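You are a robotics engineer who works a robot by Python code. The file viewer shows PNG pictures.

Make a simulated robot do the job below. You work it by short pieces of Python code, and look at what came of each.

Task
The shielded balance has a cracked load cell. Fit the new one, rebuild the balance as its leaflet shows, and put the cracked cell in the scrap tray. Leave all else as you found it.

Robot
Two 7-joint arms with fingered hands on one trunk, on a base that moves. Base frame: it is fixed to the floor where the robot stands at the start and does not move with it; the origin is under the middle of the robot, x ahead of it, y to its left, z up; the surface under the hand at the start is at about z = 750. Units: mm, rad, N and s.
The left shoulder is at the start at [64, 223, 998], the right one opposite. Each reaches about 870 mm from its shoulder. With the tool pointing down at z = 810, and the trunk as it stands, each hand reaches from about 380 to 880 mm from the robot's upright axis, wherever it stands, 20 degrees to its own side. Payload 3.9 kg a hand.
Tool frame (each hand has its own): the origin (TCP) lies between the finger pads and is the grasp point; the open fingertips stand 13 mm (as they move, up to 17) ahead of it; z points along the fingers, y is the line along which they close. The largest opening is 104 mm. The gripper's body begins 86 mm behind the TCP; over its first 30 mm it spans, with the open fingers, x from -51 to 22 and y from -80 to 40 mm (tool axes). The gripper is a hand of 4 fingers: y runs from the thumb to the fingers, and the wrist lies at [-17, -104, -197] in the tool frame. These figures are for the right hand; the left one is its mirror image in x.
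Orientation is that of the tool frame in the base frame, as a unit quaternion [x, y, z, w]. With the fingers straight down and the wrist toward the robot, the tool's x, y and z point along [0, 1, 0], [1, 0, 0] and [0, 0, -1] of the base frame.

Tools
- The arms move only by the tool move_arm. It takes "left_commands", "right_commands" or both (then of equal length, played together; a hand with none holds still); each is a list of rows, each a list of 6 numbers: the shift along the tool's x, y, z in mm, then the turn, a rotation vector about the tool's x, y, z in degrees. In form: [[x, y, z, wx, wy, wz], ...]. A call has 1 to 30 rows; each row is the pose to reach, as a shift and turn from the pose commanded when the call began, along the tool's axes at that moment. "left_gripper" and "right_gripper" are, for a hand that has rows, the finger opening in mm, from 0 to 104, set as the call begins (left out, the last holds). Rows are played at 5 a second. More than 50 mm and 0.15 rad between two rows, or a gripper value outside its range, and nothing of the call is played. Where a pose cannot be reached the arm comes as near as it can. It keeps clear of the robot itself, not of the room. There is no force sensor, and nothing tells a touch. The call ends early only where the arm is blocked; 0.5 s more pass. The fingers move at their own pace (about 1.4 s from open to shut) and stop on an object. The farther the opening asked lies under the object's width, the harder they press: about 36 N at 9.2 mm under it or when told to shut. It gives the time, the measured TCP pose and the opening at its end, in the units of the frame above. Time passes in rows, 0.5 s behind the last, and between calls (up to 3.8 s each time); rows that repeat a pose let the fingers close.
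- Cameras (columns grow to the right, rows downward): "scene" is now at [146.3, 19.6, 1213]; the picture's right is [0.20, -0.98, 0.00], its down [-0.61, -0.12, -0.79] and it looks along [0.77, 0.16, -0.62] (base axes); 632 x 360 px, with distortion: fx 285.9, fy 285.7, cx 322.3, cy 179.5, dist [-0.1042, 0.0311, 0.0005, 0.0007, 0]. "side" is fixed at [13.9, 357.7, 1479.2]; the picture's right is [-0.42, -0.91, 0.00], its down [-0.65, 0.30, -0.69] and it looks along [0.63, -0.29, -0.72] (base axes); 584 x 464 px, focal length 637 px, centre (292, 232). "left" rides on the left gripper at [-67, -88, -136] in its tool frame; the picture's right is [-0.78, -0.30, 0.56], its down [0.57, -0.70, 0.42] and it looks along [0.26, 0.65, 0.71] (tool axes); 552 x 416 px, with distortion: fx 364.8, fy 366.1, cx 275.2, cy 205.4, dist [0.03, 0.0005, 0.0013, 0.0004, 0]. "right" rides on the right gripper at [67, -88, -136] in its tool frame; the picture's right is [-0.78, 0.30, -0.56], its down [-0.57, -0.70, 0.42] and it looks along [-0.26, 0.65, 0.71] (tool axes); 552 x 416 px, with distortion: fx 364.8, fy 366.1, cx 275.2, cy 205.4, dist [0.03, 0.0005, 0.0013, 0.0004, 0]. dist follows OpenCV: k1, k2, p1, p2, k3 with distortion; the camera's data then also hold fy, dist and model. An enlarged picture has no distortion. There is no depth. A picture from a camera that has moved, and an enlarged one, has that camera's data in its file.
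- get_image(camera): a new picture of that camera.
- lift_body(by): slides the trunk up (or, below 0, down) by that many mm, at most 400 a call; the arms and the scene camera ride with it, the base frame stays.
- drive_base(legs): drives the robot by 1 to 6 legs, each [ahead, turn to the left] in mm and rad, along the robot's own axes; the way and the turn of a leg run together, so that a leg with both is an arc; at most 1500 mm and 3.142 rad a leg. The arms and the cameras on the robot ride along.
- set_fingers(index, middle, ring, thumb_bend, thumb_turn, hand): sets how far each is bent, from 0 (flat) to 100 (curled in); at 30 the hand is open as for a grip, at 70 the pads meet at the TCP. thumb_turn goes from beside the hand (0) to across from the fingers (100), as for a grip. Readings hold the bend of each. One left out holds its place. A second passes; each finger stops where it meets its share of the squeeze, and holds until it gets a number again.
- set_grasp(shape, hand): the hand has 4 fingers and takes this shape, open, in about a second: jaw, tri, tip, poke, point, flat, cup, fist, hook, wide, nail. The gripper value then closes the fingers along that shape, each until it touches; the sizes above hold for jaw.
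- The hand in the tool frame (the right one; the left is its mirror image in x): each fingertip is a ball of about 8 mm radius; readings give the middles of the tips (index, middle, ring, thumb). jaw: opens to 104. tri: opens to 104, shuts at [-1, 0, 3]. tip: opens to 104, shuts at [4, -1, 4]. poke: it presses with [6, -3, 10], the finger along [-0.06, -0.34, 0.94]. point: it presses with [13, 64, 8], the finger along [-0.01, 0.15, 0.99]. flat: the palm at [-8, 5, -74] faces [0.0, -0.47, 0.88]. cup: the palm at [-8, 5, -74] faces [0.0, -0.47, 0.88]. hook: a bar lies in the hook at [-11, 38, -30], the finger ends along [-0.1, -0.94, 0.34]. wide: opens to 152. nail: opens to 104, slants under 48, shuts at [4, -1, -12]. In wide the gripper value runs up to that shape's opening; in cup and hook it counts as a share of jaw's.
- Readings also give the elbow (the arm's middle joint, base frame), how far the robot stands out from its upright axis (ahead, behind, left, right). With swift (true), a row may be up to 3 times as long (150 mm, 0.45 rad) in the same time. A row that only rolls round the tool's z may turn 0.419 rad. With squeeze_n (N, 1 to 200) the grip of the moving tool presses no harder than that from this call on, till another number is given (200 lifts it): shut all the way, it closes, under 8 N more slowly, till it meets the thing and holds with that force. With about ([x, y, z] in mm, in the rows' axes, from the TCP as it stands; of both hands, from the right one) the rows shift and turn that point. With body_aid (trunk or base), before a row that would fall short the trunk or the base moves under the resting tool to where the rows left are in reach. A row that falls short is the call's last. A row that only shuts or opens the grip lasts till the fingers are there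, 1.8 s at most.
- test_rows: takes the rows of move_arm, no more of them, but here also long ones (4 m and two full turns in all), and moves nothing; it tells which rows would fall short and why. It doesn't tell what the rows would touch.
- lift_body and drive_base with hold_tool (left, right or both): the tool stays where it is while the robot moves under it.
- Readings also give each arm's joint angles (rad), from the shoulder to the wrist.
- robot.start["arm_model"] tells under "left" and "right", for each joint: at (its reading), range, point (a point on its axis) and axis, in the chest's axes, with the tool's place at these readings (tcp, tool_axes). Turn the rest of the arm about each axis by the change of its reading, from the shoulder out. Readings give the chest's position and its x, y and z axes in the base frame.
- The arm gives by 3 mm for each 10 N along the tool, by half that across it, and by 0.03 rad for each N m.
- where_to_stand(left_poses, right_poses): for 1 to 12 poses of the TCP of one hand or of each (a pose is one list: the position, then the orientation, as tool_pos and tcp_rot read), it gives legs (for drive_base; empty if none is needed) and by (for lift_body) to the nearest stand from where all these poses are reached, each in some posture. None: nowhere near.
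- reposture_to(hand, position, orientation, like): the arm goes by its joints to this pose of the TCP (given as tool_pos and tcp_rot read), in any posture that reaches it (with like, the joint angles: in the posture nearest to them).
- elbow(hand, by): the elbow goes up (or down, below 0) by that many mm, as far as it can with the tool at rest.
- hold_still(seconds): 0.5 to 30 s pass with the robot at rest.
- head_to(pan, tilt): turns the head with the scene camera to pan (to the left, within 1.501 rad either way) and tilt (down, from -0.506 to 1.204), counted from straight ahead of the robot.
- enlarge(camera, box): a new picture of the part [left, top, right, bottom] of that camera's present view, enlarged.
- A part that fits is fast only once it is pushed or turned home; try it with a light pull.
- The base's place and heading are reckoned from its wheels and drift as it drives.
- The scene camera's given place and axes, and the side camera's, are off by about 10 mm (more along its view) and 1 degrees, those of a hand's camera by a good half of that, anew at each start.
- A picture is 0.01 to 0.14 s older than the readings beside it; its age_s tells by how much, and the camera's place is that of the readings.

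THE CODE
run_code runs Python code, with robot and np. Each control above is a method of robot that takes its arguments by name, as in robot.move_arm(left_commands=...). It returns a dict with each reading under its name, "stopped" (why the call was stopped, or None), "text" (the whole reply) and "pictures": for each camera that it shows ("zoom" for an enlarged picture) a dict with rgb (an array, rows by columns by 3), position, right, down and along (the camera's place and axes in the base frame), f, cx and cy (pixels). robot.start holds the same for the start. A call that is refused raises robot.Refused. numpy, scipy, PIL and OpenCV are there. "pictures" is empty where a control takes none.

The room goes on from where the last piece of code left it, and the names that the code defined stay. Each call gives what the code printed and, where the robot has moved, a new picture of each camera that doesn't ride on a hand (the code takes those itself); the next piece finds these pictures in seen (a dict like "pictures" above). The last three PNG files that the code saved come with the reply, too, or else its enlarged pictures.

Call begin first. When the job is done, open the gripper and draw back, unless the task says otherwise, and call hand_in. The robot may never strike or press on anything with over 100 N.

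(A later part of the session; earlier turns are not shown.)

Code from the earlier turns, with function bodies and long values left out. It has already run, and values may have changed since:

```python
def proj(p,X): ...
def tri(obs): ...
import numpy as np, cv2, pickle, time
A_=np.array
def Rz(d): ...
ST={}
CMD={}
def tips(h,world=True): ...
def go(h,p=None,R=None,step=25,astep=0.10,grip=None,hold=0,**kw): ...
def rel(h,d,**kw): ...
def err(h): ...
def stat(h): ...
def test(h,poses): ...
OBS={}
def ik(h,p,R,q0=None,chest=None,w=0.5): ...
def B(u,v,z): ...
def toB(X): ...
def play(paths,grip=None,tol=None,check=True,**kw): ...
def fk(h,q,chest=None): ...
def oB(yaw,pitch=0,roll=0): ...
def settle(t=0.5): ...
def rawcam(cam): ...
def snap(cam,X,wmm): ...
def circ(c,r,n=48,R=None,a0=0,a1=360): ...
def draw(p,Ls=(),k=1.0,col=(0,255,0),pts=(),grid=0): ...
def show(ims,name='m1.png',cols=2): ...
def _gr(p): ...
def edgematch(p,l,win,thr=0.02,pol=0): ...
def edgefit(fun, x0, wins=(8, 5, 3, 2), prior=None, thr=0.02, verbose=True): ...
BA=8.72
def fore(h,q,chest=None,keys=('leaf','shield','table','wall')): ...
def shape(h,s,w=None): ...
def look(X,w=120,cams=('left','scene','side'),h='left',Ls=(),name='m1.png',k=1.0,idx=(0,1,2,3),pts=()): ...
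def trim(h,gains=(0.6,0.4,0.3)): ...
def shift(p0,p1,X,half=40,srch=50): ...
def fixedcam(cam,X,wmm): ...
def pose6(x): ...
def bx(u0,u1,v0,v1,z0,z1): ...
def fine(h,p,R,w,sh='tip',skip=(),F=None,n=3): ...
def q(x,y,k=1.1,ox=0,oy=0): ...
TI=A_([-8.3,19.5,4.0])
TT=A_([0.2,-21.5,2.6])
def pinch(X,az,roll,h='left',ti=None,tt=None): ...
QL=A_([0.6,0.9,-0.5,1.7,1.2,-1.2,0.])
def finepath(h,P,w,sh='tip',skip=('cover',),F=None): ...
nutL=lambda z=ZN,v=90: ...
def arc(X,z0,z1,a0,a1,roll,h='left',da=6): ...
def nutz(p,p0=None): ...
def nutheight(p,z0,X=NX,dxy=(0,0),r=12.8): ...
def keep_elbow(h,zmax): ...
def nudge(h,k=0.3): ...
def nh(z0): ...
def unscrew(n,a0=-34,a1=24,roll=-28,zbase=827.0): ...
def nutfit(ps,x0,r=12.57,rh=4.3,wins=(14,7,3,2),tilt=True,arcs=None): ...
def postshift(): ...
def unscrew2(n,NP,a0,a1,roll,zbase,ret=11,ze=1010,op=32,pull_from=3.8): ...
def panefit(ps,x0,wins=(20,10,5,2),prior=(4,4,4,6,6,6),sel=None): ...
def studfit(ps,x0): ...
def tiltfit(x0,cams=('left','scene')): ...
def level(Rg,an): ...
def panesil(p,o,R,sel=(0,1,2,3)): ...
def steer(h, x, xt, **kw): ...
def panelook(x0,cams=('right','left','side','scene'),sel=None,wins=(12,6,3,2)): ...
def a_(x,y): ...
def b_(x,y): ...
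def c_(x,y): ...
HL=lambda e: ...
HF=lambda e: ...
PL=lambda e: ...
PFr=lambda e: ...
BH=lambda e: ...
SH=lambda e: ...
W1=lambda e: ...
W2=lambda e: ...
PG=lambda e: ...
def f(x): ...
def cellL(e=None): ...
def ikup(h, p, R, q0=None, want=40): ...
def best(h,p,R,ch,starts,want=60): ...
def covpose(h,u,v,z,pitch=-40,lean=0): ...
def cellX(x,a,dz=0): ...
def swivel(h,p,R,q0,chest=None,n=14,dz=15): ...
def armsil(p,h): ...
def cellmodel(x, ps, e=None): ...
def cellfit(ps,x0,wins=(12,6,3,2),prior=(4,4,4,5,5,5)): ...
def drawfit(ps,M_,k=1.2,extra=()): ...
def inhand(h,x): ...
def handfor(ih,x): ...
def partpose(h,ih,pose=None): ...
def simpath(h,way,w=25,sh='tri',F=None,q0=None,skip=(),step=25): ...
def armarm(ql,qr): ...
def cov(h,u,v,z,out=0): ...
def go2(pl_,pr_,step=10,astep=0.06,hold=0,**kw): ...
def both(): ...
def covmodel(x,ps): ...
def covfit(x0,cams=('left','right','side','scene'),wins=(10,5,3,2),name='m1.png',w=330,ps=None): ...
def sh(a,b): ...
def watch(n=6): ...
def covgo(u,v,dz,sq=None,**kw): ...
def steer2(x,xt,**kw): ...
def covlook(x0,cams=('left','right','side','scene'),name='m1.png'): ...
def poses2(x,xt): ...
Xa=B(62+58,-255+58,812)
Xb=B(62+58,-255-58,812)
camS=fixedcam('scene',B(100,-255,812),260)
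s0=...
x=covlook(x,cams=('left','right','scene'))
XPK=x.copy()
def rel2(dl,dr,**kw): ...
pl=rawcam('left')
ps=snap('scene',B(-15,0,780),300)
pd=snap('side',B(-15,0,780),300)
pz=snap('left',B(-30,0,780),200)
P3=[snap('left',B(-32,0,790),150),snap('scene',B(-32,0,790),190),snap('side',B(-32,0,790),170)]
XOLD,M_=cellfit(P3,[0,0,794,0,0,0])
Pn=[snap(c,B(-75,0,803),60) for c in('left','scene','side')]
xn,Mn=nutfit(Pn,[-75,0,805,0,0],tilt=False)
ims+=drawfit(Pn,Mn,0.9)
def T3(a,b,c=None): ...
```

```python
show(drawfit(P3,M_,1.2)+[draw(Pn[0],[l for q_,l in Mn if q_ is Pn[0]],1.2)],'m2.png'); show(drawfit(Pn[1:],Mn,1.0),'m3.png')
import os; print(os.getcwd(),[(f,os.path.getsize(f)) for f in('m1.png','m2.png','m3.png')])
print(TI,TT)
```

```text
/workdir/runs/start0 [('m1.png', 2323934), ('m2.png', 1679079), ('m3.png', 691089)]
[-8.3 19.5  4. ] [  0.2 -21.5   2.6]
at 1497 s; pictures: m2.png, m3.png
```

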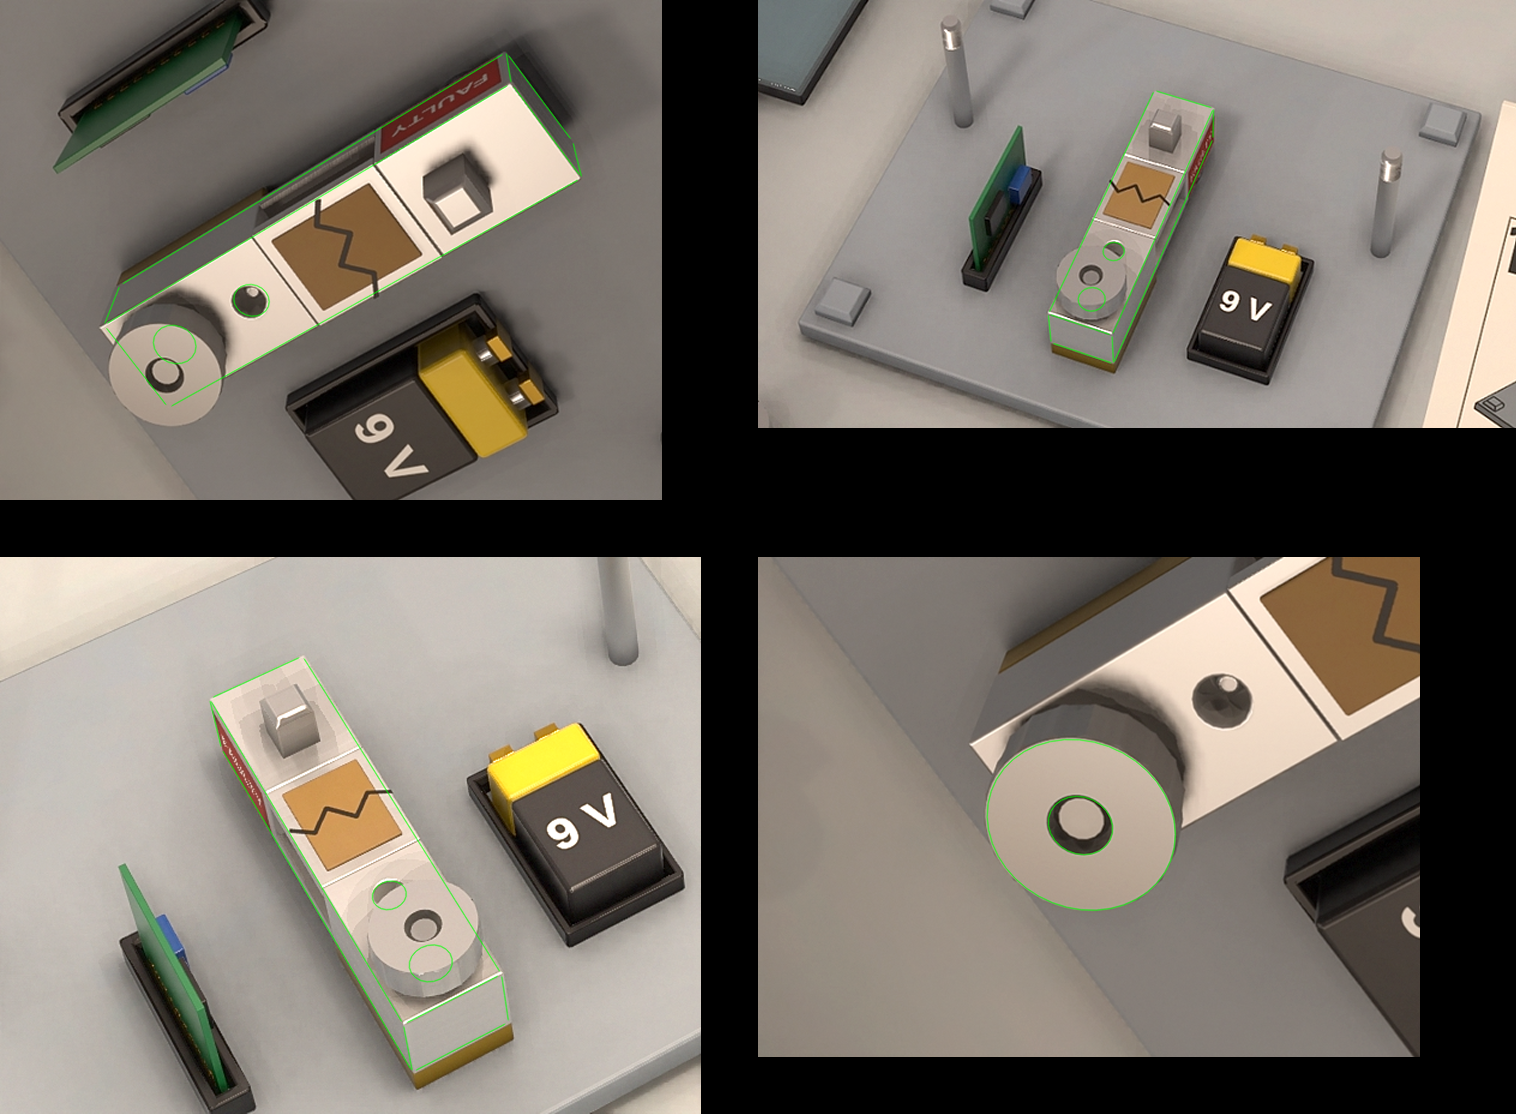

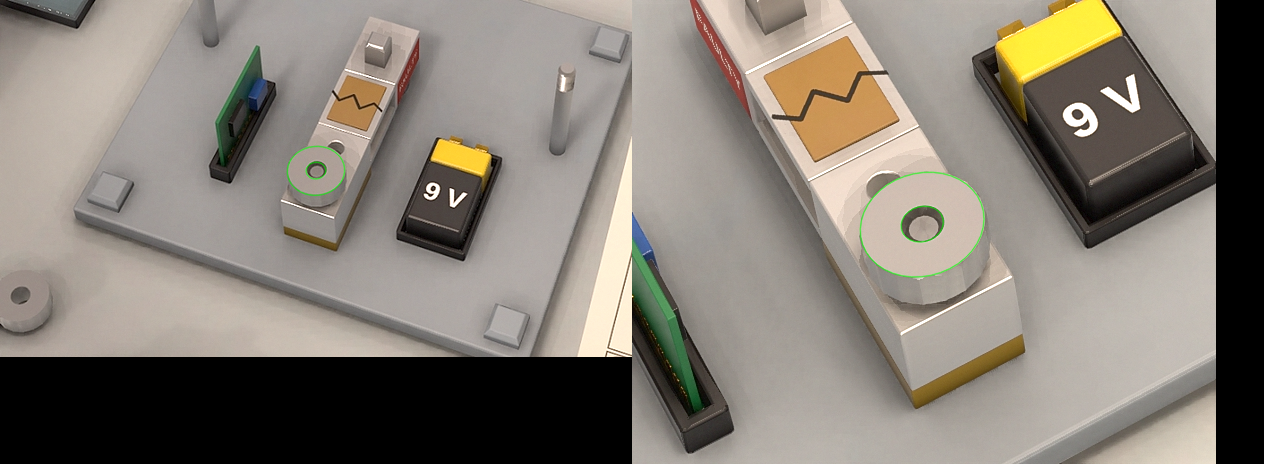

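```python
FO={'plate':bx(-110,80,-110,110,751,766),'pcb':bx(-70,-19,45,55,766,807),'pcbsock':bx(-74,-16,45,59,766,775),'batt':bx(-73,-18,-70,-36,766,782),
 'studL':bx(-4,4,86,94,766,831),'studR':bx(-4,4,-94,-86,766,831),'peg':bx(-7,5,-6,6,793,809),'cell':bx(-88,22,-12.6,12.6,772,793.6),'leaf':OBS['leaf'],'pcover':OBS['pcover'],'pshield':OBS['pshield'],
 'cross':OBS['cross'],'pan':OBS['pan'],'newcell':OBS['newcell'],'tray':OBS['tray'],'lid':OBS['lid'],'wall':OBS['wall']}
OBS['bal']=bx(-110,80,-110,110,751,810)
NC=B(-75.9,0.4,807.7)
for roll in(0,-12):
    q_=A_(QL,float)
    for az in range(-150,61,15):
        p,R=pinch([NC[0],NC[1],804.5],az,roll); q_,e=ik('left',p,R,q_ if az>-150 else A_([0.3,0.9,0,1.7,1.3,-0.6,-2.0]))
        print(roll,az,round(e,1),np.round(q_,2),fore('left',q_,keys=('leaf',)),np.round(toB(fk('left',q_)[2][3])),fine('left',p,R,34,'tip',F=FO))
```

```text
0 -150 0.0 [ 0.71  0.51 -0.67  1.23  1.46 -1.82 -1.89] (140, 'leaf') [-317.  137. 1062.] [(1.9, 'cell'), (16.5, 'pcb'), (27.7, 'plate')]
0 -135 0.0 [ 0.62  0.55 -0.58  1.33  1.46 -1.71 -1.69] (156, 'leaf') [-339.  151. 1050.] [(4.6, 'cell'), (11.3, 'pcb'), (27.7, 'plate')]
0 -120 0.0 [ 0.52  0.58 -0.51  1.44  1.43 -1.59 -1.47] (164, 'leaf') [-365.  163. 1038.] [(6.1, 'cell'), (7.5, 'pcb'), (21.9, 'batt')]
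0 -105 0.0 [ 0.41  0.59 -0.45  1.56  1.36 -1.46 -1.26] (167, 'leaf') [-394.  170. 1025.] [(5.6, 'pcb'), (7.5, 'cell'), (17.1, 'batt')]
0 -90 0.0 [ 0.3   0.59 -0.39  1.67  1.24 -1.34 -1.02] (165, 'leaf') [-424.  172. 1012.] [(7.9, 'pcb'), (8.0, 'cell'), (14.8, 'batt')]
0 -75 0.0 [ 0.2   0.56 -0.36  1.78  1.07 -1.23 -0.78] (159, 'leaf') [-453.  166.  998.] [(7.4, 'cell'), (13.9, 'pcb'), (15.4, 'batt')]
0 -60 0.0 [ 0.1   0.5  -0.34  1.86  0.85 -1.16 -0.52] (147, 'leaf') [-480.  150.  983.] [(5.8, 'cell'), (17.1, 'batt'), (21.4, 'pcb')]
0 -45 0.0 [ 0.02  0.41 -0.33  1.92  0.57 -1.12 -0.27] (131, 'leaf') [-502.  123.  968.] [(4.1, 'cell'), (20.3, 'batt'), (27.7, 'plate')]
0 -30 0.0 [-0.05  0.28 -0.33  1.94  0.28 -1.11 -0.03] (110, 'leaf') [-518.   88.  956.] [(1.1, 'cell'), (25.0, 'batt'), (27.7, 'plate')]
0 -15 0.0 [-0.09  0.15 -0.34  1.93 -0.01 -1.12  0.21] (86, 'leaf') [-527.   50.  949.] [(1.1, 'cell'), (25.4, 'pcb'), (27.7, 'plate')]
0 0 0.0 [-0.11  0.03 -0.36  1.88 -0.28 -1.15  0.46] (60, 'leaf') [-530.   14.  946.] [(1.1, 'cell'), (24.5, 'pcb'), (27.5, 'peg')]
0 15 0.0 [-0.11 -0.07 -0.36  1.82 -0.52 -1.2   0.71] (34, 'leaf') [-525.  -15.  948.] [(1.1, 'cell'), (12.6, 'leaf'), (23.1, 'pcb')]
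0 30 0.0 [-0.08 -0.15 -0.36  1.73 -0.71 -1.29  0.96] (8, 'leaf') [-513.  -38.  951.] [(2.0, 'cell'), (16.3, 'leaf'), (19.6, 'pcb')]
0 45 0.0 [-0.03 -0.23 -0.33  1.63 -0.85 -1.41  1.2 ] (-18, 'leaf') [-495.  -57.  957.] [(4.6, 'cell'), (11.2, 'leaf'), (13.6, 'pcb')]
0 60 0.0 [ 0.05 -0.3  -0.28  1.52 -0.94 -1.55  1.42] (-43, 'leaf') [-472.  -73.  965.] [(-12.9, 'leaf'), (6.3, 'cell'), (9.3, 'pcb')]
-12 -150 0.0 [ 0.83  0.45 -0.81  1.09  1.45 -1.86 -1.79] (114, 'leaf') [-289.  113. 1079.] [(3.1, 'cell'), (19.4, 'pcb'), (28.3, 'plate')]
-12 -135 0.0 [ 0.77  0.5  -0.73  1.15  1.48 -1.78 -1.59] (137, 'leaf') [-304.  129. 1071.] [(4.8, 'cell'), (13.3, 'pcb'), (27.9, 'batt')]
-12 -120 0.0 [ 0.68  0.54 -0.65  1.24  1.48 -1.67 -1.38] (156, 'leaf') [-325.  147. 1060.] [(6.0, 'cell'), (8.9, 'pcb'), (22.9, 'batt')]
-12 -105 0.0 [ 0.58  0.59 -0.57  1.36  1.46 -1.55 -1.17] (168, 'leaf') [-351.  163. 1048.] [(6.4, 'pcb'), (7.4, 'cell'), (17.8, 'batt')]
-12 -90 0.0 [ 0.47  0.62 -0.5   1.49  1.4  -1.42 -0.94] (172, 'leaf') [-381.  175. 1036.] [(6.9, 'pcb'), (7.9, 'cell'), (14.9, 'batt')]
-12 -75 0.0 [ 0.35  0.64 -0.45  1.62  1.29 -1.3  -0.7 ] (171, 'leaf') [-412.  181. 1024.] [(7.3, 'cell'), (12.2, 'pcb'), (15.1, 'batt')]
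-12 -60 0.0 [ 0.24  0.63 -0.41  1.73  1.13 -1.19 -0.44] (166, 'leaf') [-444.  180. 1010.] [(5.7, 'cell'), (16.6, 'batt'), (19.6, 'pcb')]
-12 -45 0.0 [ 0.13  0.58 -0.37  1.83  0.91 -1.11 -0.17] (156, 'leaf') [-473.  168.  995.] [(4.0, 'cell'), (19.6, 'batt'), (21.7, 'pcb')]
-12 -30 0.0 [ 0.03  0.49 -0.35  1.9   0.63 -1.08  0.09] (141, 'leaf') [-499.  144.  978.] [(1.2, 'cell'), (17.0, 'pcb'), (24.0, 'batt')]
-12 -15 0.0 [-0.04  0.37 -0.35  1.93  0.34 -1.09  0.34] (121, 'leaf') [-519.  110.  963.] [(1.0, 'cell'), (15.0, 'pcb'), (27.4, 'peg')]
-12 0 0.0 [-0.1   0.23 -0.36  1.94  0.04 -1.11  0.58] (97, 'leaf') [-532.   72.  952.] [(1.0, 'cell'), (14.9, 'pcb'), (27.4, 'peg')]
-12 15 0.0 [-0.13  0.11 -0.37  1.91 -0.23 -1.15  0.83] (72, 'leaf') [-537.   35.  947.] [(1.0, 'cell'), (15.1, 'pcb'), (28.3, 'plate')]
-12 30 0.0 [-0.13 -0.   -0.39  1.85 -0.48 -1.22  1.08] (45, 'leaf') [-534.    3.  947.] [(1.3, 'cell'), (14.5, 'pcb'), (28.3, 'plate')]
-12 45 0.0 [-0.11 -0.09 -0.39  1.77 -0.67 -1.31  1.32] (18, 'leaf') [-524.  -23.  949.] [(4.5, 'cell'), (11.6, 'pcb'), (26.0, 'batt')]
-12 60 0.0 [-0.06 -0.18 -0.37  1.67 -0.81 -1.43  1.56] (-9, 'leaf') [-507.  -46.  953.] [(6.5, 'cell'), (7.9, 'pcb'), (17.9, 'leaf')]
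at 1497 s; pictures: none, as the robot has not moved
```

```python
way=[(B(0,150,975),oB(45,-25)),(B(-10,150,975),oB(-15,0)),(B(-40,80,950),oB(-70,0))]
simpath('left',way,w=100,sh='jaw',F=FO)
for p,R in way: go('left',p,R,step=20,astep=0.1); print(ST['left_joint angles'],ST['left_elbow'])
shape('left','tip',33)
RL=-10
go('left',*pinch([NC[0],NC[1],850],-145,RL),step=20); stat('left')
go('left',*pinch([NC[0],NC[1],822],-145,RL),step=10); trim('left',(0.6,0.3)); stat('left')
print(np.round([toB(t) for t in tips('left')],1))
look(NC+[0,0,5],110,cams=('left','scene','side'),k=1.2,idx=(0,3),Ls=[circ(NC,12.57)]);
```

```text
[  0. 150. 975.] e 0.0 lim 0.24 fore (210, 'wall') hand (92.0, 'studL') [ 0.83  1.09 -0.78  1.67  1.12 -1.58  1.32] [-357.  253. 1173.]
[-10. 150. 975.] e 0.0 lim 0.49 fore (230, 'wall') hand (140.3, 'studL') [ 0.54  1.37 -0.67  1.96  1.16 -0.86  0.38] [-443.  294. 1196.]
[-40.  80. 950.] e 0.0 lim 0.56 fore (260, 'wall') hand (117.9, 'studL') [ 0.64  1.18 -0.64  1.78  1.77 -1.14 -0.81] [-401.  273. 1166.]
[0.81, 1.08, -0.761, 1.672, 1.105, -1.585, 1.321] [136.2, 493.9, 1169.0]
[0.506, 1.363, -0.651, 1.965, 1.138, -0.862, 0.379] [41.7, 520.1, 1196.0]
[0.649, 1.187, -0.663, 1.777, 1.772, -1.127, -0.817] [94.3, 507.5, 1169.9]
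left pos [456.2, 282.7, 851.8] err [-1.42 -0.52 -0.73] [ 0.3   0.12 -0.19] w 29.9 bend [58.0, 93.0, 95.0, 58.0, 100.0] elb [222.8, 414.5, 1126.6] q [0.937, 0.668, -0.991, 1.281, 1.759, -1.726, -1.651]
left pos [456.7, 284.4, 825.5] err [-0.92  1.18  0.97] [ 0.06  0.07 -0.07] w 29.9 bend [58.0, 93.0, 95.0, 58.0, 100.0] elb [225.9, 401.7, 1113.5] q [0.923, 0.62, -1.009, 1.201, 1.724, -1.7, -1.702]
[[-96.8 -11.8 822.2]
 [-56.7 -12.6 868.8]
 [-40.3 -23.1 874.1]
 [-57.9  16.5 823. ]]
at 1515 s; pictures: scene, side, m1.png
```

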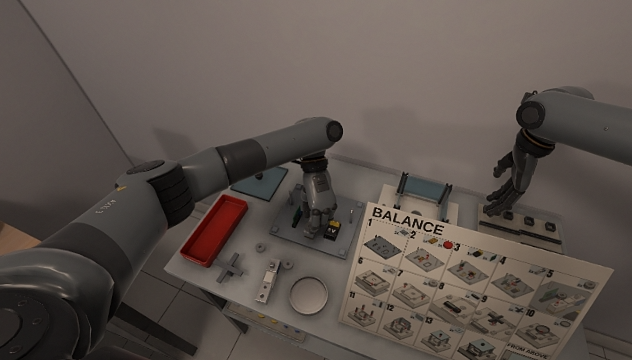

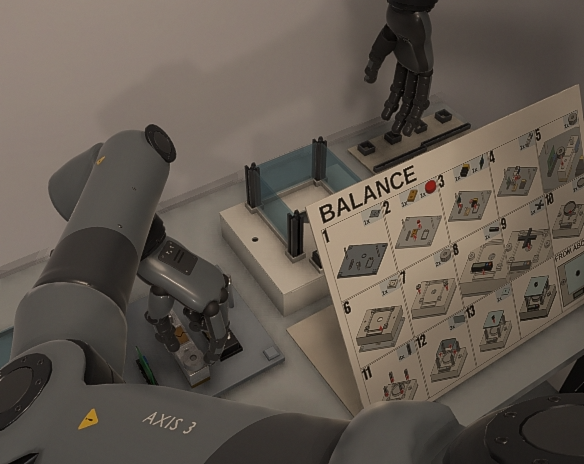

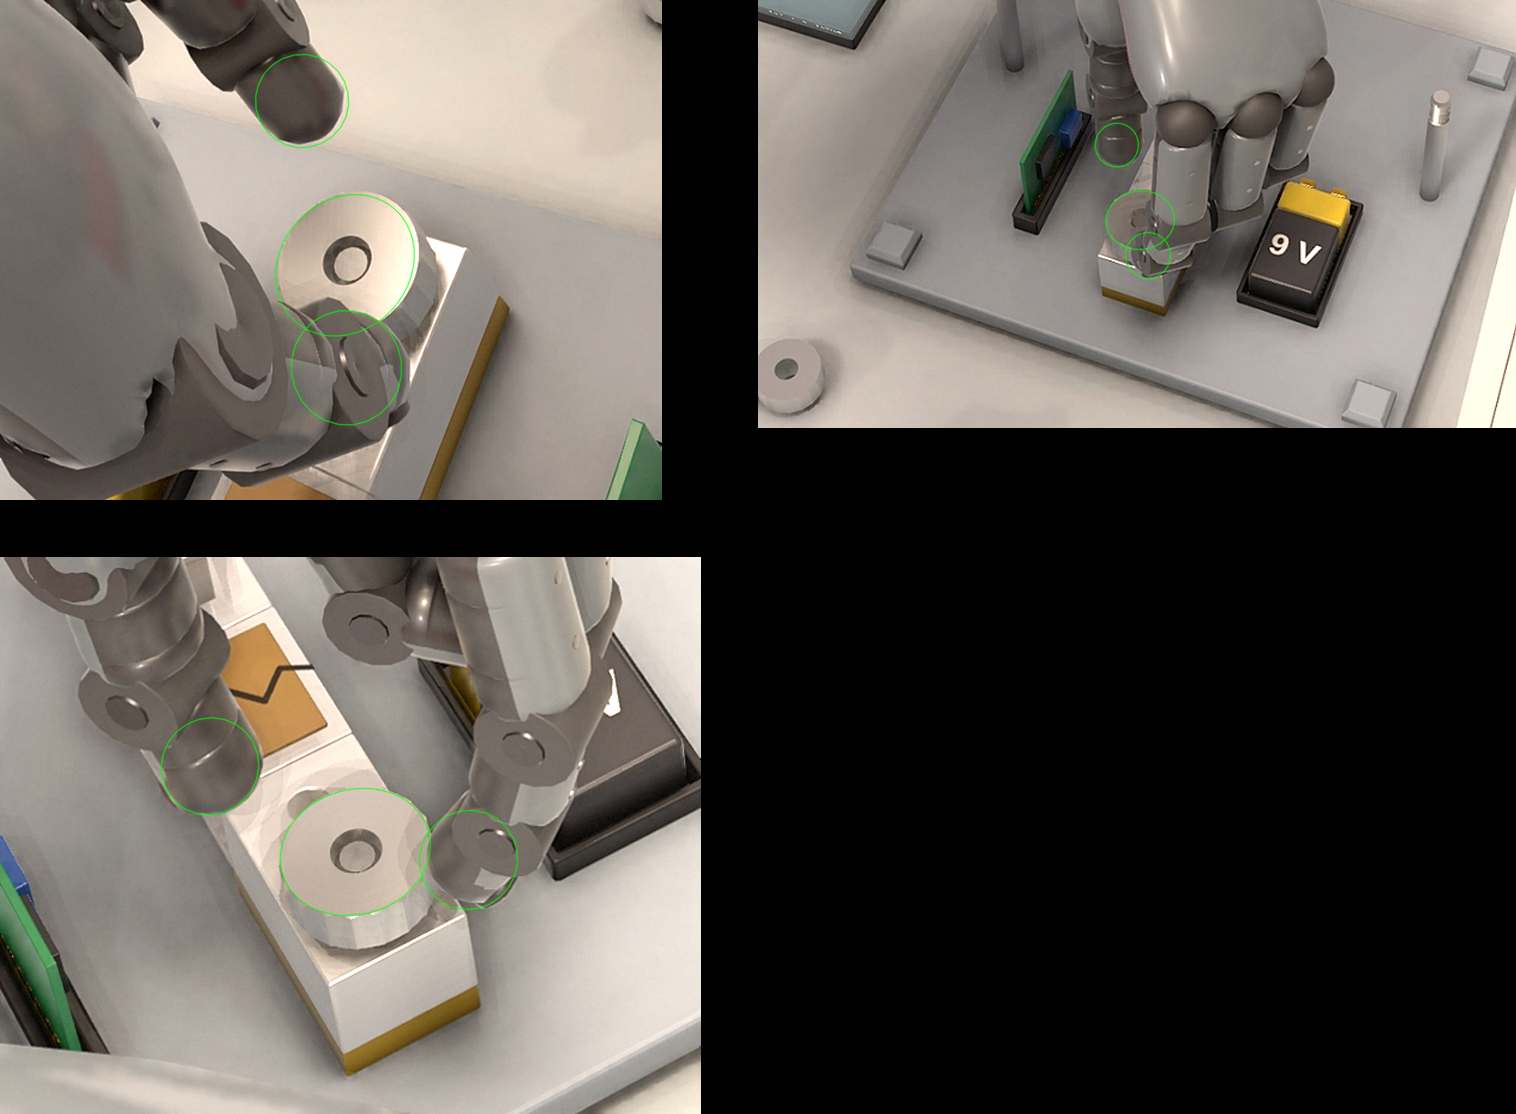

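```python
keep_elbow('left',1060); stat('left')
camC=fixedcam('side',NC,55); cn0=camC(); camPl=fixedcam('side',B(-15,0,780),330); pl0=camPl()
def nuth(z0,X=None,cam=None,ref=None,lo=-1.5,hi=3.1):
    X=NC if X is None else X; p=(cam or camC)(); best=None; g=_gr(p).mean(2)
    for dz in np.arange(lo,hi,0.05):
      for du in(-0.3,0,0.3):
        c=X+[0,0,z0+dz]+du*p['right']; f=lambda r:(lambda uv: cv2.remap(g,uv[None,:,0],uv[None,:,1],1).mean())(proj(p,circ(c,r,32)).astype(np.float32))
        sc=f(4.3+0.35)-f(4.3-0.35)
        if best is None or sc>best[0]: best=(sc,z0+dz)
    return round(best[1],2),round(float(best[0]),2),p
h0,sc,_=nuth(0); print('h0',h0,sc)
A0,A1=-145,-30
def ret_path(X,z,a1,a0,roll,ret=5):
    return [pinch([X[0],X[1],z+ret*0.7],a1,roll)]+arc(X,z+ret,z+ret,a1,a0,roll,da=8)+[pinch([X[0],X[1],z+ret*0.3],a0,roll),pinch([X[0],X[1],z],a0,roll)]
z=804.5
go('left',*pinch([NC[0],NC[1],z],A0,RL),step=5,grip=34); nudge('left',0.4); go('left',*pinch([NC[0],NC[1],z],A0,RL))
go('left',grip=0,squeeze_n=20); print(ST['left_width'],np.round([toB(t) for t in tips('left')[[0,3]]],1))
play({'left':arc(NC,z,z+0.4,A0,A1,RL,da=5)}); stat('left'); print(fore('left',ST['left_joint angles']))
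ims=[draw(snap(c,NC,110),[circ(NC,12.57)],1.1) for c in('left','scene')]
go('left',grip=34); nudge('left',0.2); play({'left':ret_path(NC,z+0.4,A1,A0,RL)}); stat('left')
h1,sc,p=nuth(h0+0.4); print('h1',h1,sc); pl1=camPl(); print([np.round(shift(pl0,pl1,X,half=20,srch=10)[0],2) for X in(B(-98,-98,770),B(68,-98,770))])
show(ims+[draw(cn0,[],1.0),draw(p,[circ(NC+[0,0,h1],4.3)],1.0)])
```

```text
left pos [456.4, 284.0, 825.3] err [-1.22  0.78  0.77] [ 0.06  0.07 -0.07] w 30.0 bend [58.0, 93.0, 95.0, 58.0, 100.0] elb [207.8, 359.7, 1055.4] q [0.724, 0.41, -0.579, 1.185, 1.311, -1.95, -1.717]
h0 -0.05 0.47
19.4 [[-89.6  -8.3 803.7]
 [-58.8   9.7 805.2]]
left pos [455.9, 291.0, 809.8] err [-0.26  0.02  2.37] [-0.18 -0.09  0.13] w 17.7 bend [64.0, 100.0, 100.0, 62.0, 100.0] elb [13.2, 355.0, 975.7] q [0.017, 0.456, -0.349, 1.913, 0.574, -1.093, 0.082]
(135, 'leaf')
left pos [456.0, 281.7, 808.0] err [-1.62 -1.52  0.57] [-0.43 -0.04  0.36] w 33.8 bend [57.0, 93.0, 95.0, 56.0, 100.0] elb [214.3, 371.7, 1068.8] q [0.77, 0.464, -0.719, 1.145, 1.429, -1.841, -1.735]
h1 0.45 0.4
[array([ 0.01, -0.01]), array([-6.28,  6.28])]
at 1529 s; pictures: scene, side, m1.png
```

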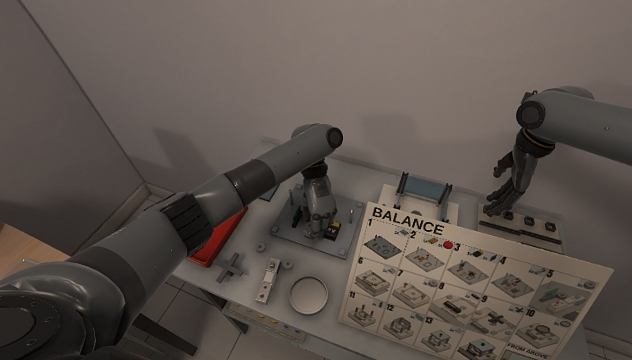

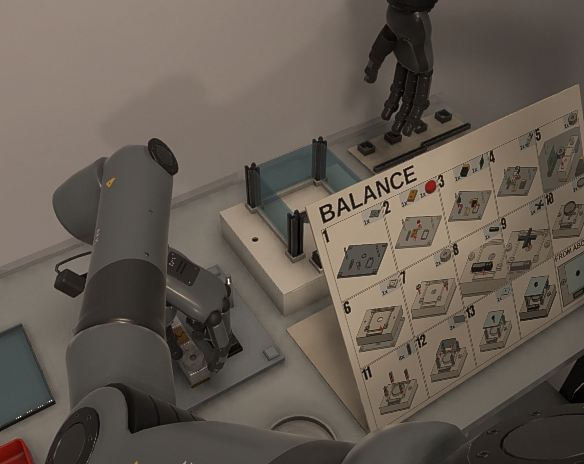

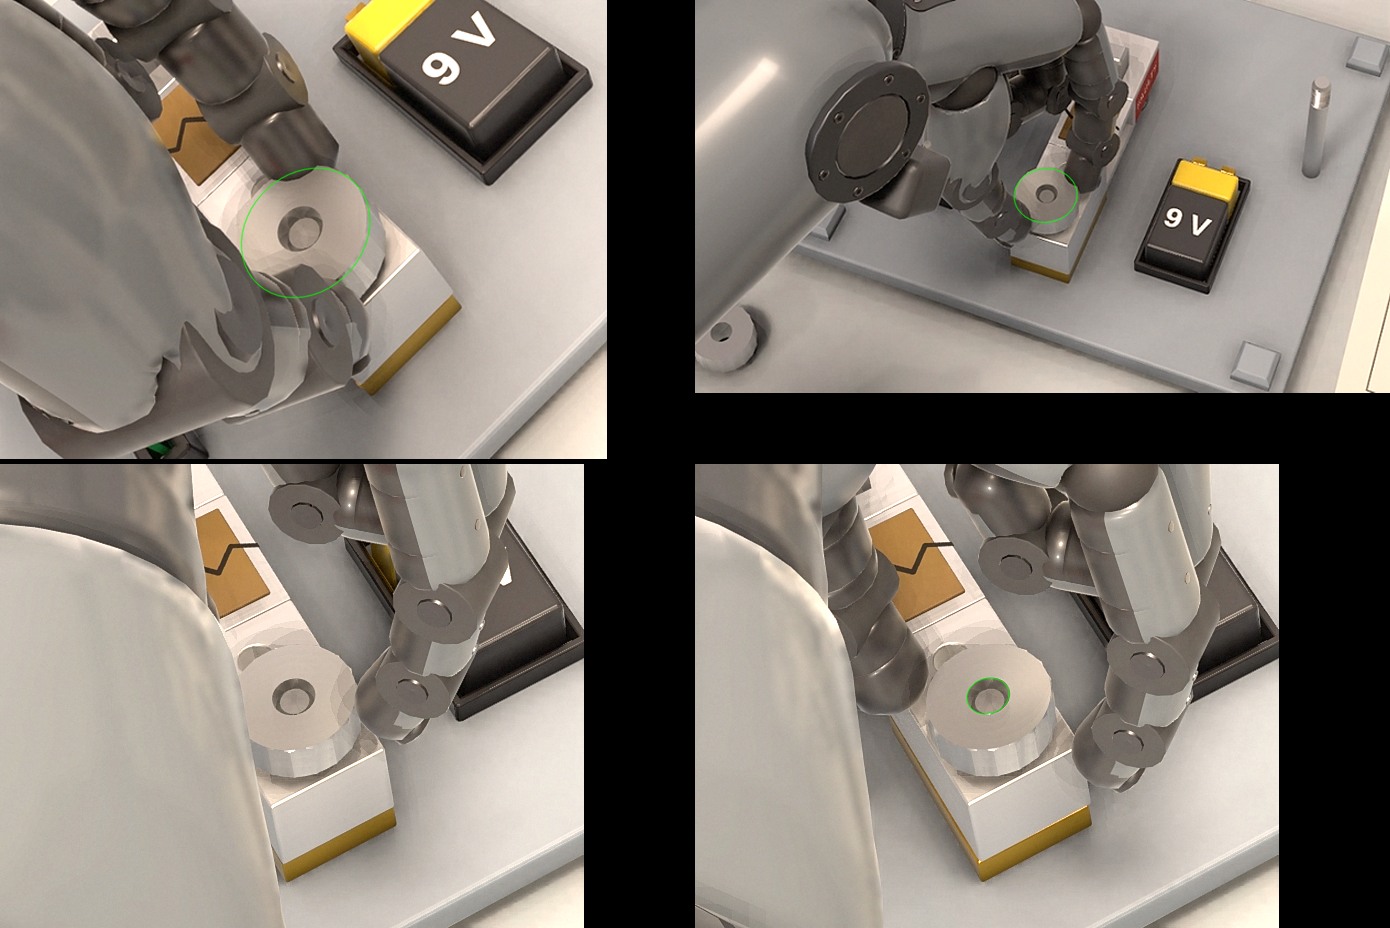

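```python
HC=[h0,h1]
def cellstroke(z,dz=0.4,sq=16):
    go('left',*pinch([NC[0],NC[1],z],A0,RL)); go('left',grip=0,squeeze_n=sq); w0=ST['left_width']
    play({'left':arc(NC,z,z+dz,A0,A1,RL,da=6.5)},check=False); return w0,ST['left_width'],err('left')[0],ST['left_elbow'][2]
def cellreturn(z):
    go('left',grip=34); nudge('left',0.15); play({'left':ret_path(NC,z,A1,A0,RL)},check=False); nudge('left',0.3); keep_elbow('left',1075)
while HC[-1]<3.7 and len(HC)<13:
    z=804.0+0.3*HC[-1]; r=cellstroke(z); cellreturn(z+0.4)
    h_,sc,p=nuth(HC[-1]+0.4,lo=-1,hi=1.2); HC.append(h_); print(len(HC),h_,sc,r,ST['left_joint angles'][:3])
    if r[0]<15 or r[1]<14 or sc<0.15: break
show([draw(p,[circ(NC+[0,0,HC[-1]],4.3)],1.2),draw(snap('left',NC,110),[],1.2)])
```

```text
3 0.75 0.39 (20.6, 19.6, array([ 0.24, -2.38,  1.14]), 978.9) [0.782, 0.476, -0.747]
4 1.3 0.39 (20.7, 18.5, array([0.24, 1.52, 1.85]), 982.1) [0.787, 0.482, -0.756]
5 1.75 0.38 (22.4, 23.0, array([-0.06, -0.88,  0.98]), 987.7) [0.798, 0.487, -0.777]
6 2.0 0.38 (23.0, 21.7, array([ 0.24, -1.28,  0.15]), 991.2) [0.806, 0.499, -0.798]
7 2.45 0.41 (19.3, 19.4, array([-0.76, -3.38, -0.63]), 997.3) [0.808, 0.51, -0.813]
8 2.8 0.36 (23.3, 21.2, array([ 1.34,  0.72, -0.06]), 1003.9) [0.822, 0.511, -0.834]
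9 3.2 0.37 (22.2, 21.3, array([ 0.04,  0.22, -0.07]), 1005.8) [0.831, 0.518, -0.848]
10 3.5 0.37 (19.8, 19.0, array([ 0.14, -0.38,  1.01]), 1013.8) [0.757, 0.438, -0.677]
11 3.85 0.33 (19.3, 19.2, array([-0.56, -2.78,  0.32]), 976.2) [0.775, 0.454, -0.719]
at 1632 s; pictures: scene, side, m1.png
```

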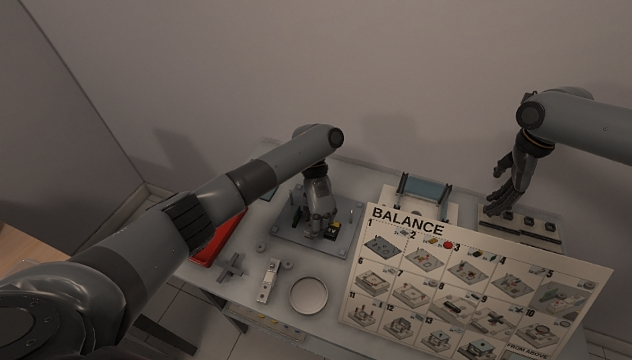

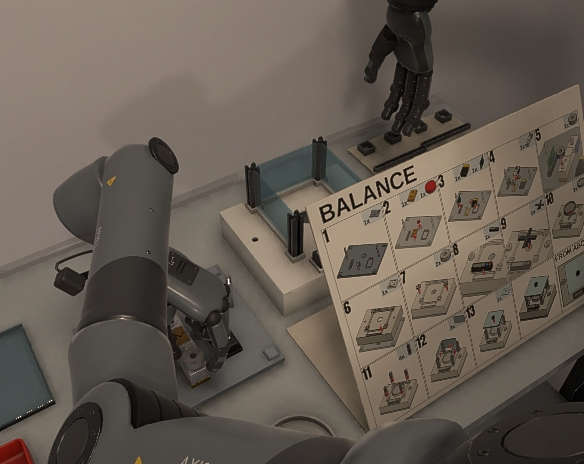

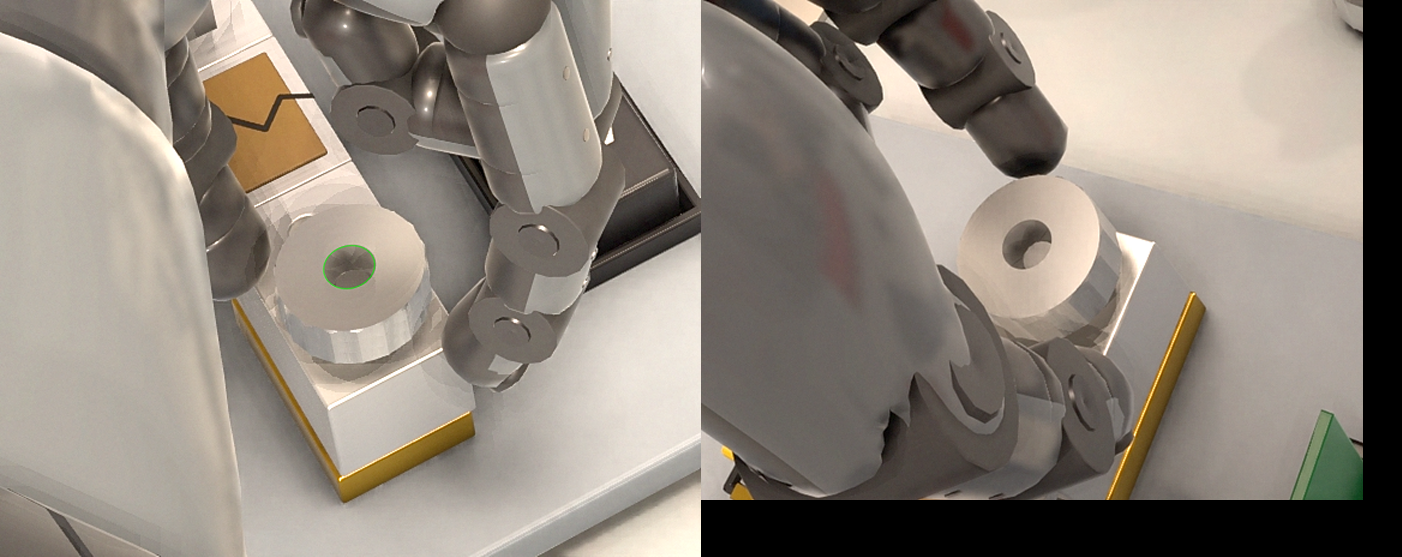

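```python
def nutz2(z0,X=None):
    X=NC if X is None else X; p=snap('scene',X,60); g=_gr(p).mean(2); best=None
    for dz in np.arange(-1,4.1,0.1):
      for du in(-0.6,-0.3,0,0.3,0.6):
        c=X+[0,0,z0+dz]+du*p['right']; f=lambda r:(lambda uv: cv2.remap(g,uv[None,:,0],uv[None,:,1],1).mean())(proj(p,circ(c,r,32)).astype(np.float32))
        sc=f(4.3+0.45)-f(4.3-0.45)
        if best is None or sc>best[0]: best=(sc,z0+dz)
    return round(best[1],2),round(float(best[0]),2),p
for k in range(5):
    z=800.6+HC[-1]+0.7; r=cellstroke(z,dz=2.4); settle(); h2,sc,p2=nutz2(HC[-1]+0.4); print('gripped',h2,sc,r)
    if h2-HC[-1]>1.3 or r[1]<14: break
    go('left',*pinch([NC[0],NC[1],z+0.6],A1,RL)); cellreturn(z+0.4)
    h_,sc,p=nuth(HC[-1]+0.4,lo=-1,hi=1.2); HC.append(h_); print(len(HC),h_,sc)
    if sc<0.15: break
show([draw(p2,[circ(NC+[0,0,h2],4.3)],1.2),draw(snap('left',NC,110),[],1.2)])
```

```text
gripped 5.05 0.4 (20.8, 19.7, array([ 0.14,  0.02, -0.88]), 974.9)
12 4.25 0.33
gripped 5.45 0.42 (20.9, 17.6, array([ 2.04, -0.48, -0.38]), 979.1)
13 4.65 0.31
gripped 5.85 0.43 (22.4, 22.4, array([ 0.64, -1.08, -0.68]), 986.4)
14 5.1 0.32
gripped 9.5 0.06 (17.8, 17.7, array([ 0.34, -1.38,  2.07]), 986.9)
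at 1677 s; pictures: scene, side, m1.png
```

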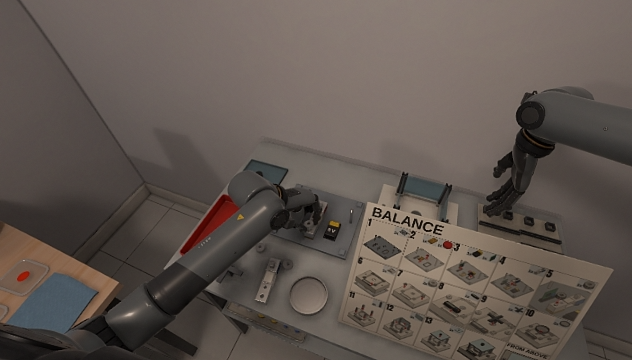

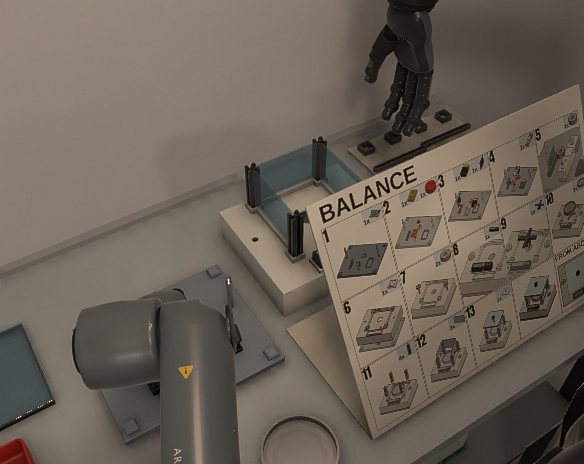

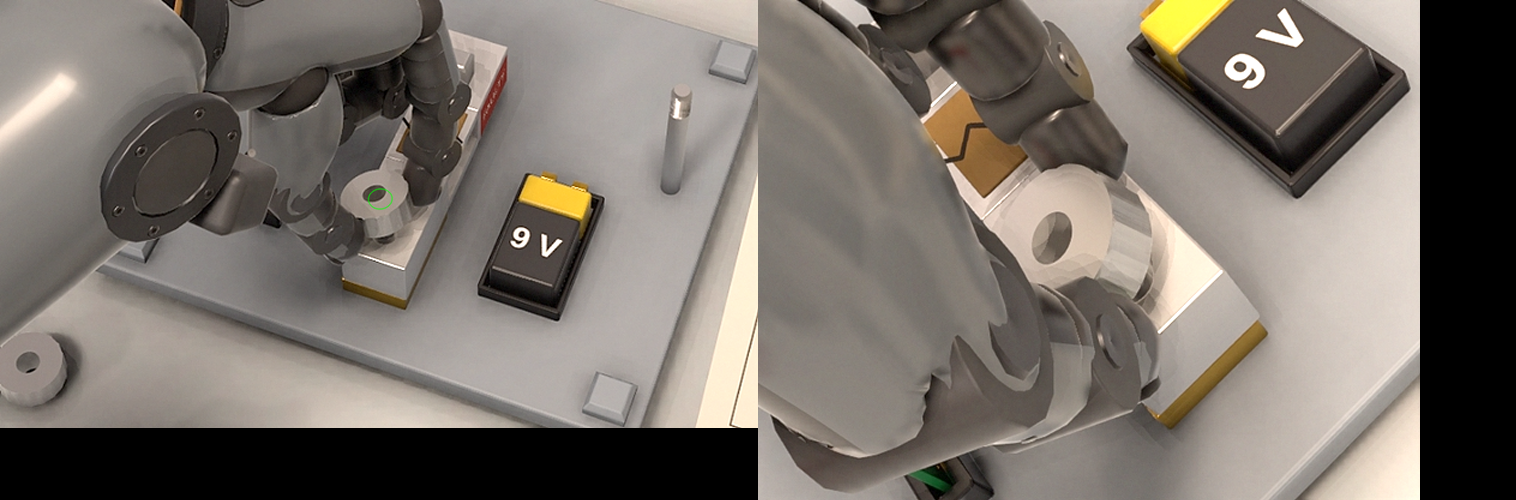

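```python
rel('left',[0,0,6],step=2); rel('left',[0,0,20],step=6); settle(); stat('left')
tp=tips('left'); Xm=(tp[0]+tp[3])/2; print(toB(Xm))
pa=snap('left',Xm,70); pb=snap('scene',Xm,70)
show([draw(pa,[],1.4),draw(pb,[],1.4)])
```

```text
left pos [455.4, 292.0, 837.7] err [-0.76  1.02  0.37] [ 0.05 -0.22 -0.19] w 17.9 bend [64.0, 100.0, 100.0, 62.0, 100.0] elb [10.5, 390.2, 991.7] q [0.047, 0.579, -0.389, 1.995, 0.625, -1.1, 0.188]
[-77.31   2.73 834.39]
at 1679 s; pictures: scene, side, m1.png
```

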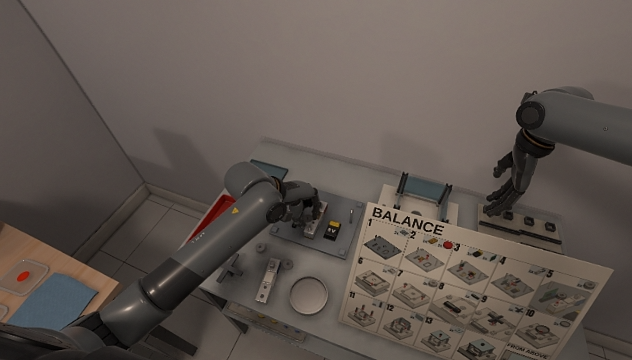

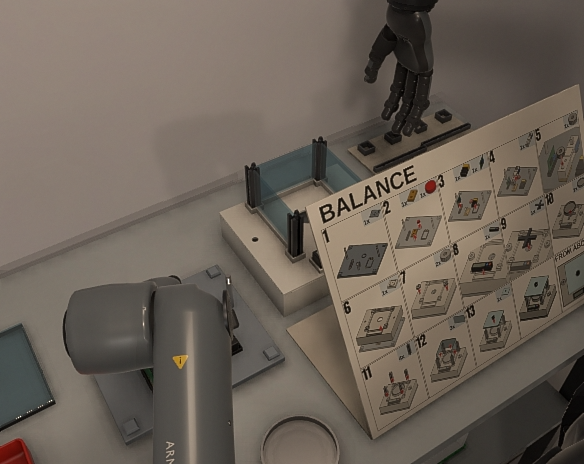

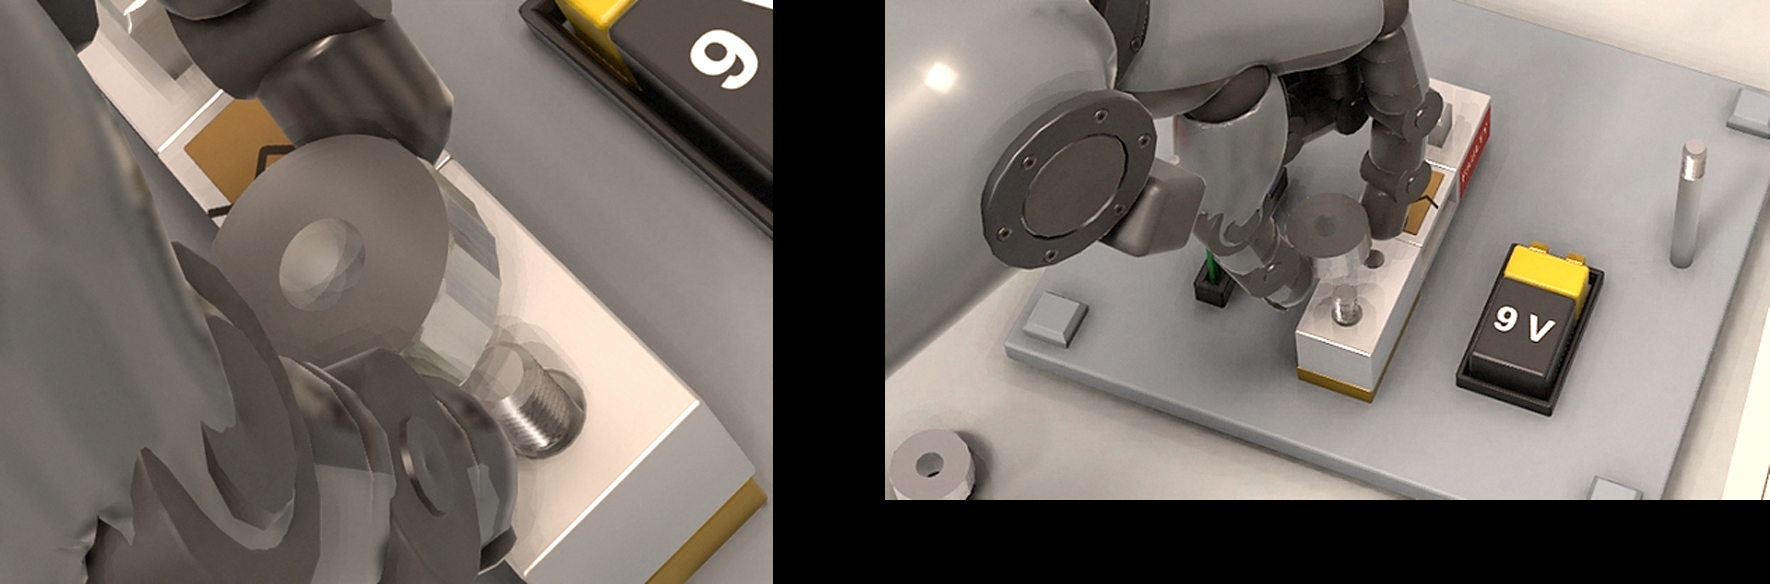

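```python
X0,res=tri([(pa,322/1.4,264/1.4),(pb,441/1.4,226/1.4)]); print(toB(X0),res)
best_=None
for tx in(-25,-12,0,12):
  for ty in(-12,0,12,25):
    def m(x):
        o,R=pose6(np.r_[x,0]); return [(p,circ(o,r,32,R)) for p in(pa,pb) for r in(4.3,12.57)]
    x=edgefit(m,np.r_[toB(X0),tx,ty],wins=(12,6,3,2),prior=[2,2,2,20,20],thr=0.012,verbose=False)
    sc=0
    for p,l in m(x):
        a_,n_,ok=edgematch(p,l,1.5,0.02); sc+=ok.sum()
    if best_ is None or sc>best_[0]: best_=(sc,x)
print(best_); xn=best_[1]; M_=m(xn); show(drawfit([pa,pb],M_,1.4))
```

```text
[-74.9    4.97 840.21] [0.4, 0.4]
(np.int64(111), array([-74.58,   5.02, 840.51,  -5.8 ,   1.65]))
at 1679 s; pictures: m1.png
```

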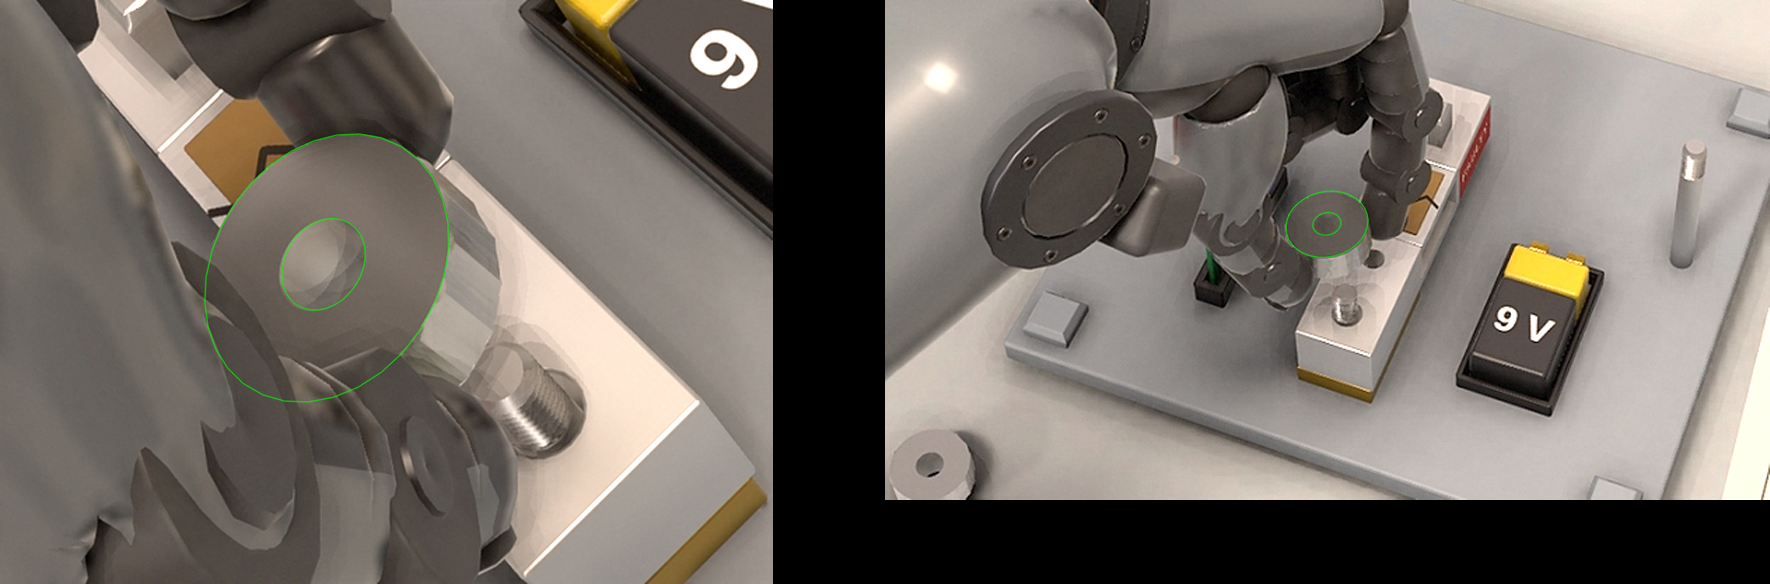

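```python
IHn=inhand('left',np.r_[xn,0])
xt=A_([120,60,765.5,0,0,-15.]); pn,Rn=handfor(IHn,xt)
way=[(CMD['left'][0]+[0,0,35],CMD['left'][1]),(pn+[0,0,100],Rn),(pn+[0,0,12],Rn)]
simpath('left',way+[(pn,Rn)],w=22,sh='tip',F=FO); print(test('left',way+[(pn,Rn)])[:80])
for p,R in way: go('left',p,R,step=15)
trim('left',(0.6,)); stat('left'); x0=partpose('left',IHn); print(x0)
xn2,ims=tiltfit(x0[:5],cams=('left','scene','side')); show(ims,cols=3)
print(np.round([toB(t) for t in tips('left')[[0,3]]],1))
```

```text
[-74.   4. 872.] e 0.0 lim 0.45 fore (149, 'leaf') hand (48.7, 'cell') [ 0.08  0.6  -0.36  2.06  0.65 -1.19  0.23] [-489.  173.  996.]
[121.  59. 862.] e 0.0 lim 0.53 fore (134, 'wall') hand (46.7, 'studL') [ 0.78  0.48 -0.43  1.04  1.04 -1.07 -0.43] [-300.  131. 1078.]
[121.  59. 774.] e 0.0 lim 0.61 fore (134, 'table') hand (15.8, 'plate') [ 0.86  0.35 -0.46  0.64  1.13 -0.88 -0.68] [-278.   92. 1083.]
[121.  59. 762.] e 0.0 lim 0.47 fore (122, 'table') hand (8.9, 'plate') [ 0.91  0.32 -0.46  0.51  1.18 -0.85 -0.77] [-268.   79. 1093.]
every row is in reach
left fingertips at the last pose, as now bent (base frame)
left pos [640.5, 375.2, 773.9] err [ 0.36  0.34 -0.41] [-0.04  0.19 -0.07] w 17.1 bend [64.0, 100.0, 100.0, 62.0, 100.0] elb [237.5, 348.1, 1083.1] q [0.853, 0.354, -0.466, 0.648, 1.133, -0.881, -0.677]
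[120.   60.  777.5   0.   -0.  -15. ]
fit n 130 of 198 med px 0.26
nut [120.01  59.62 777.46   0.45   1.85]
[[129.1  44.3 770. ]
 [105.1  70.  771.4]]
at 1687 s; pictures: scene, side, m1.png
```

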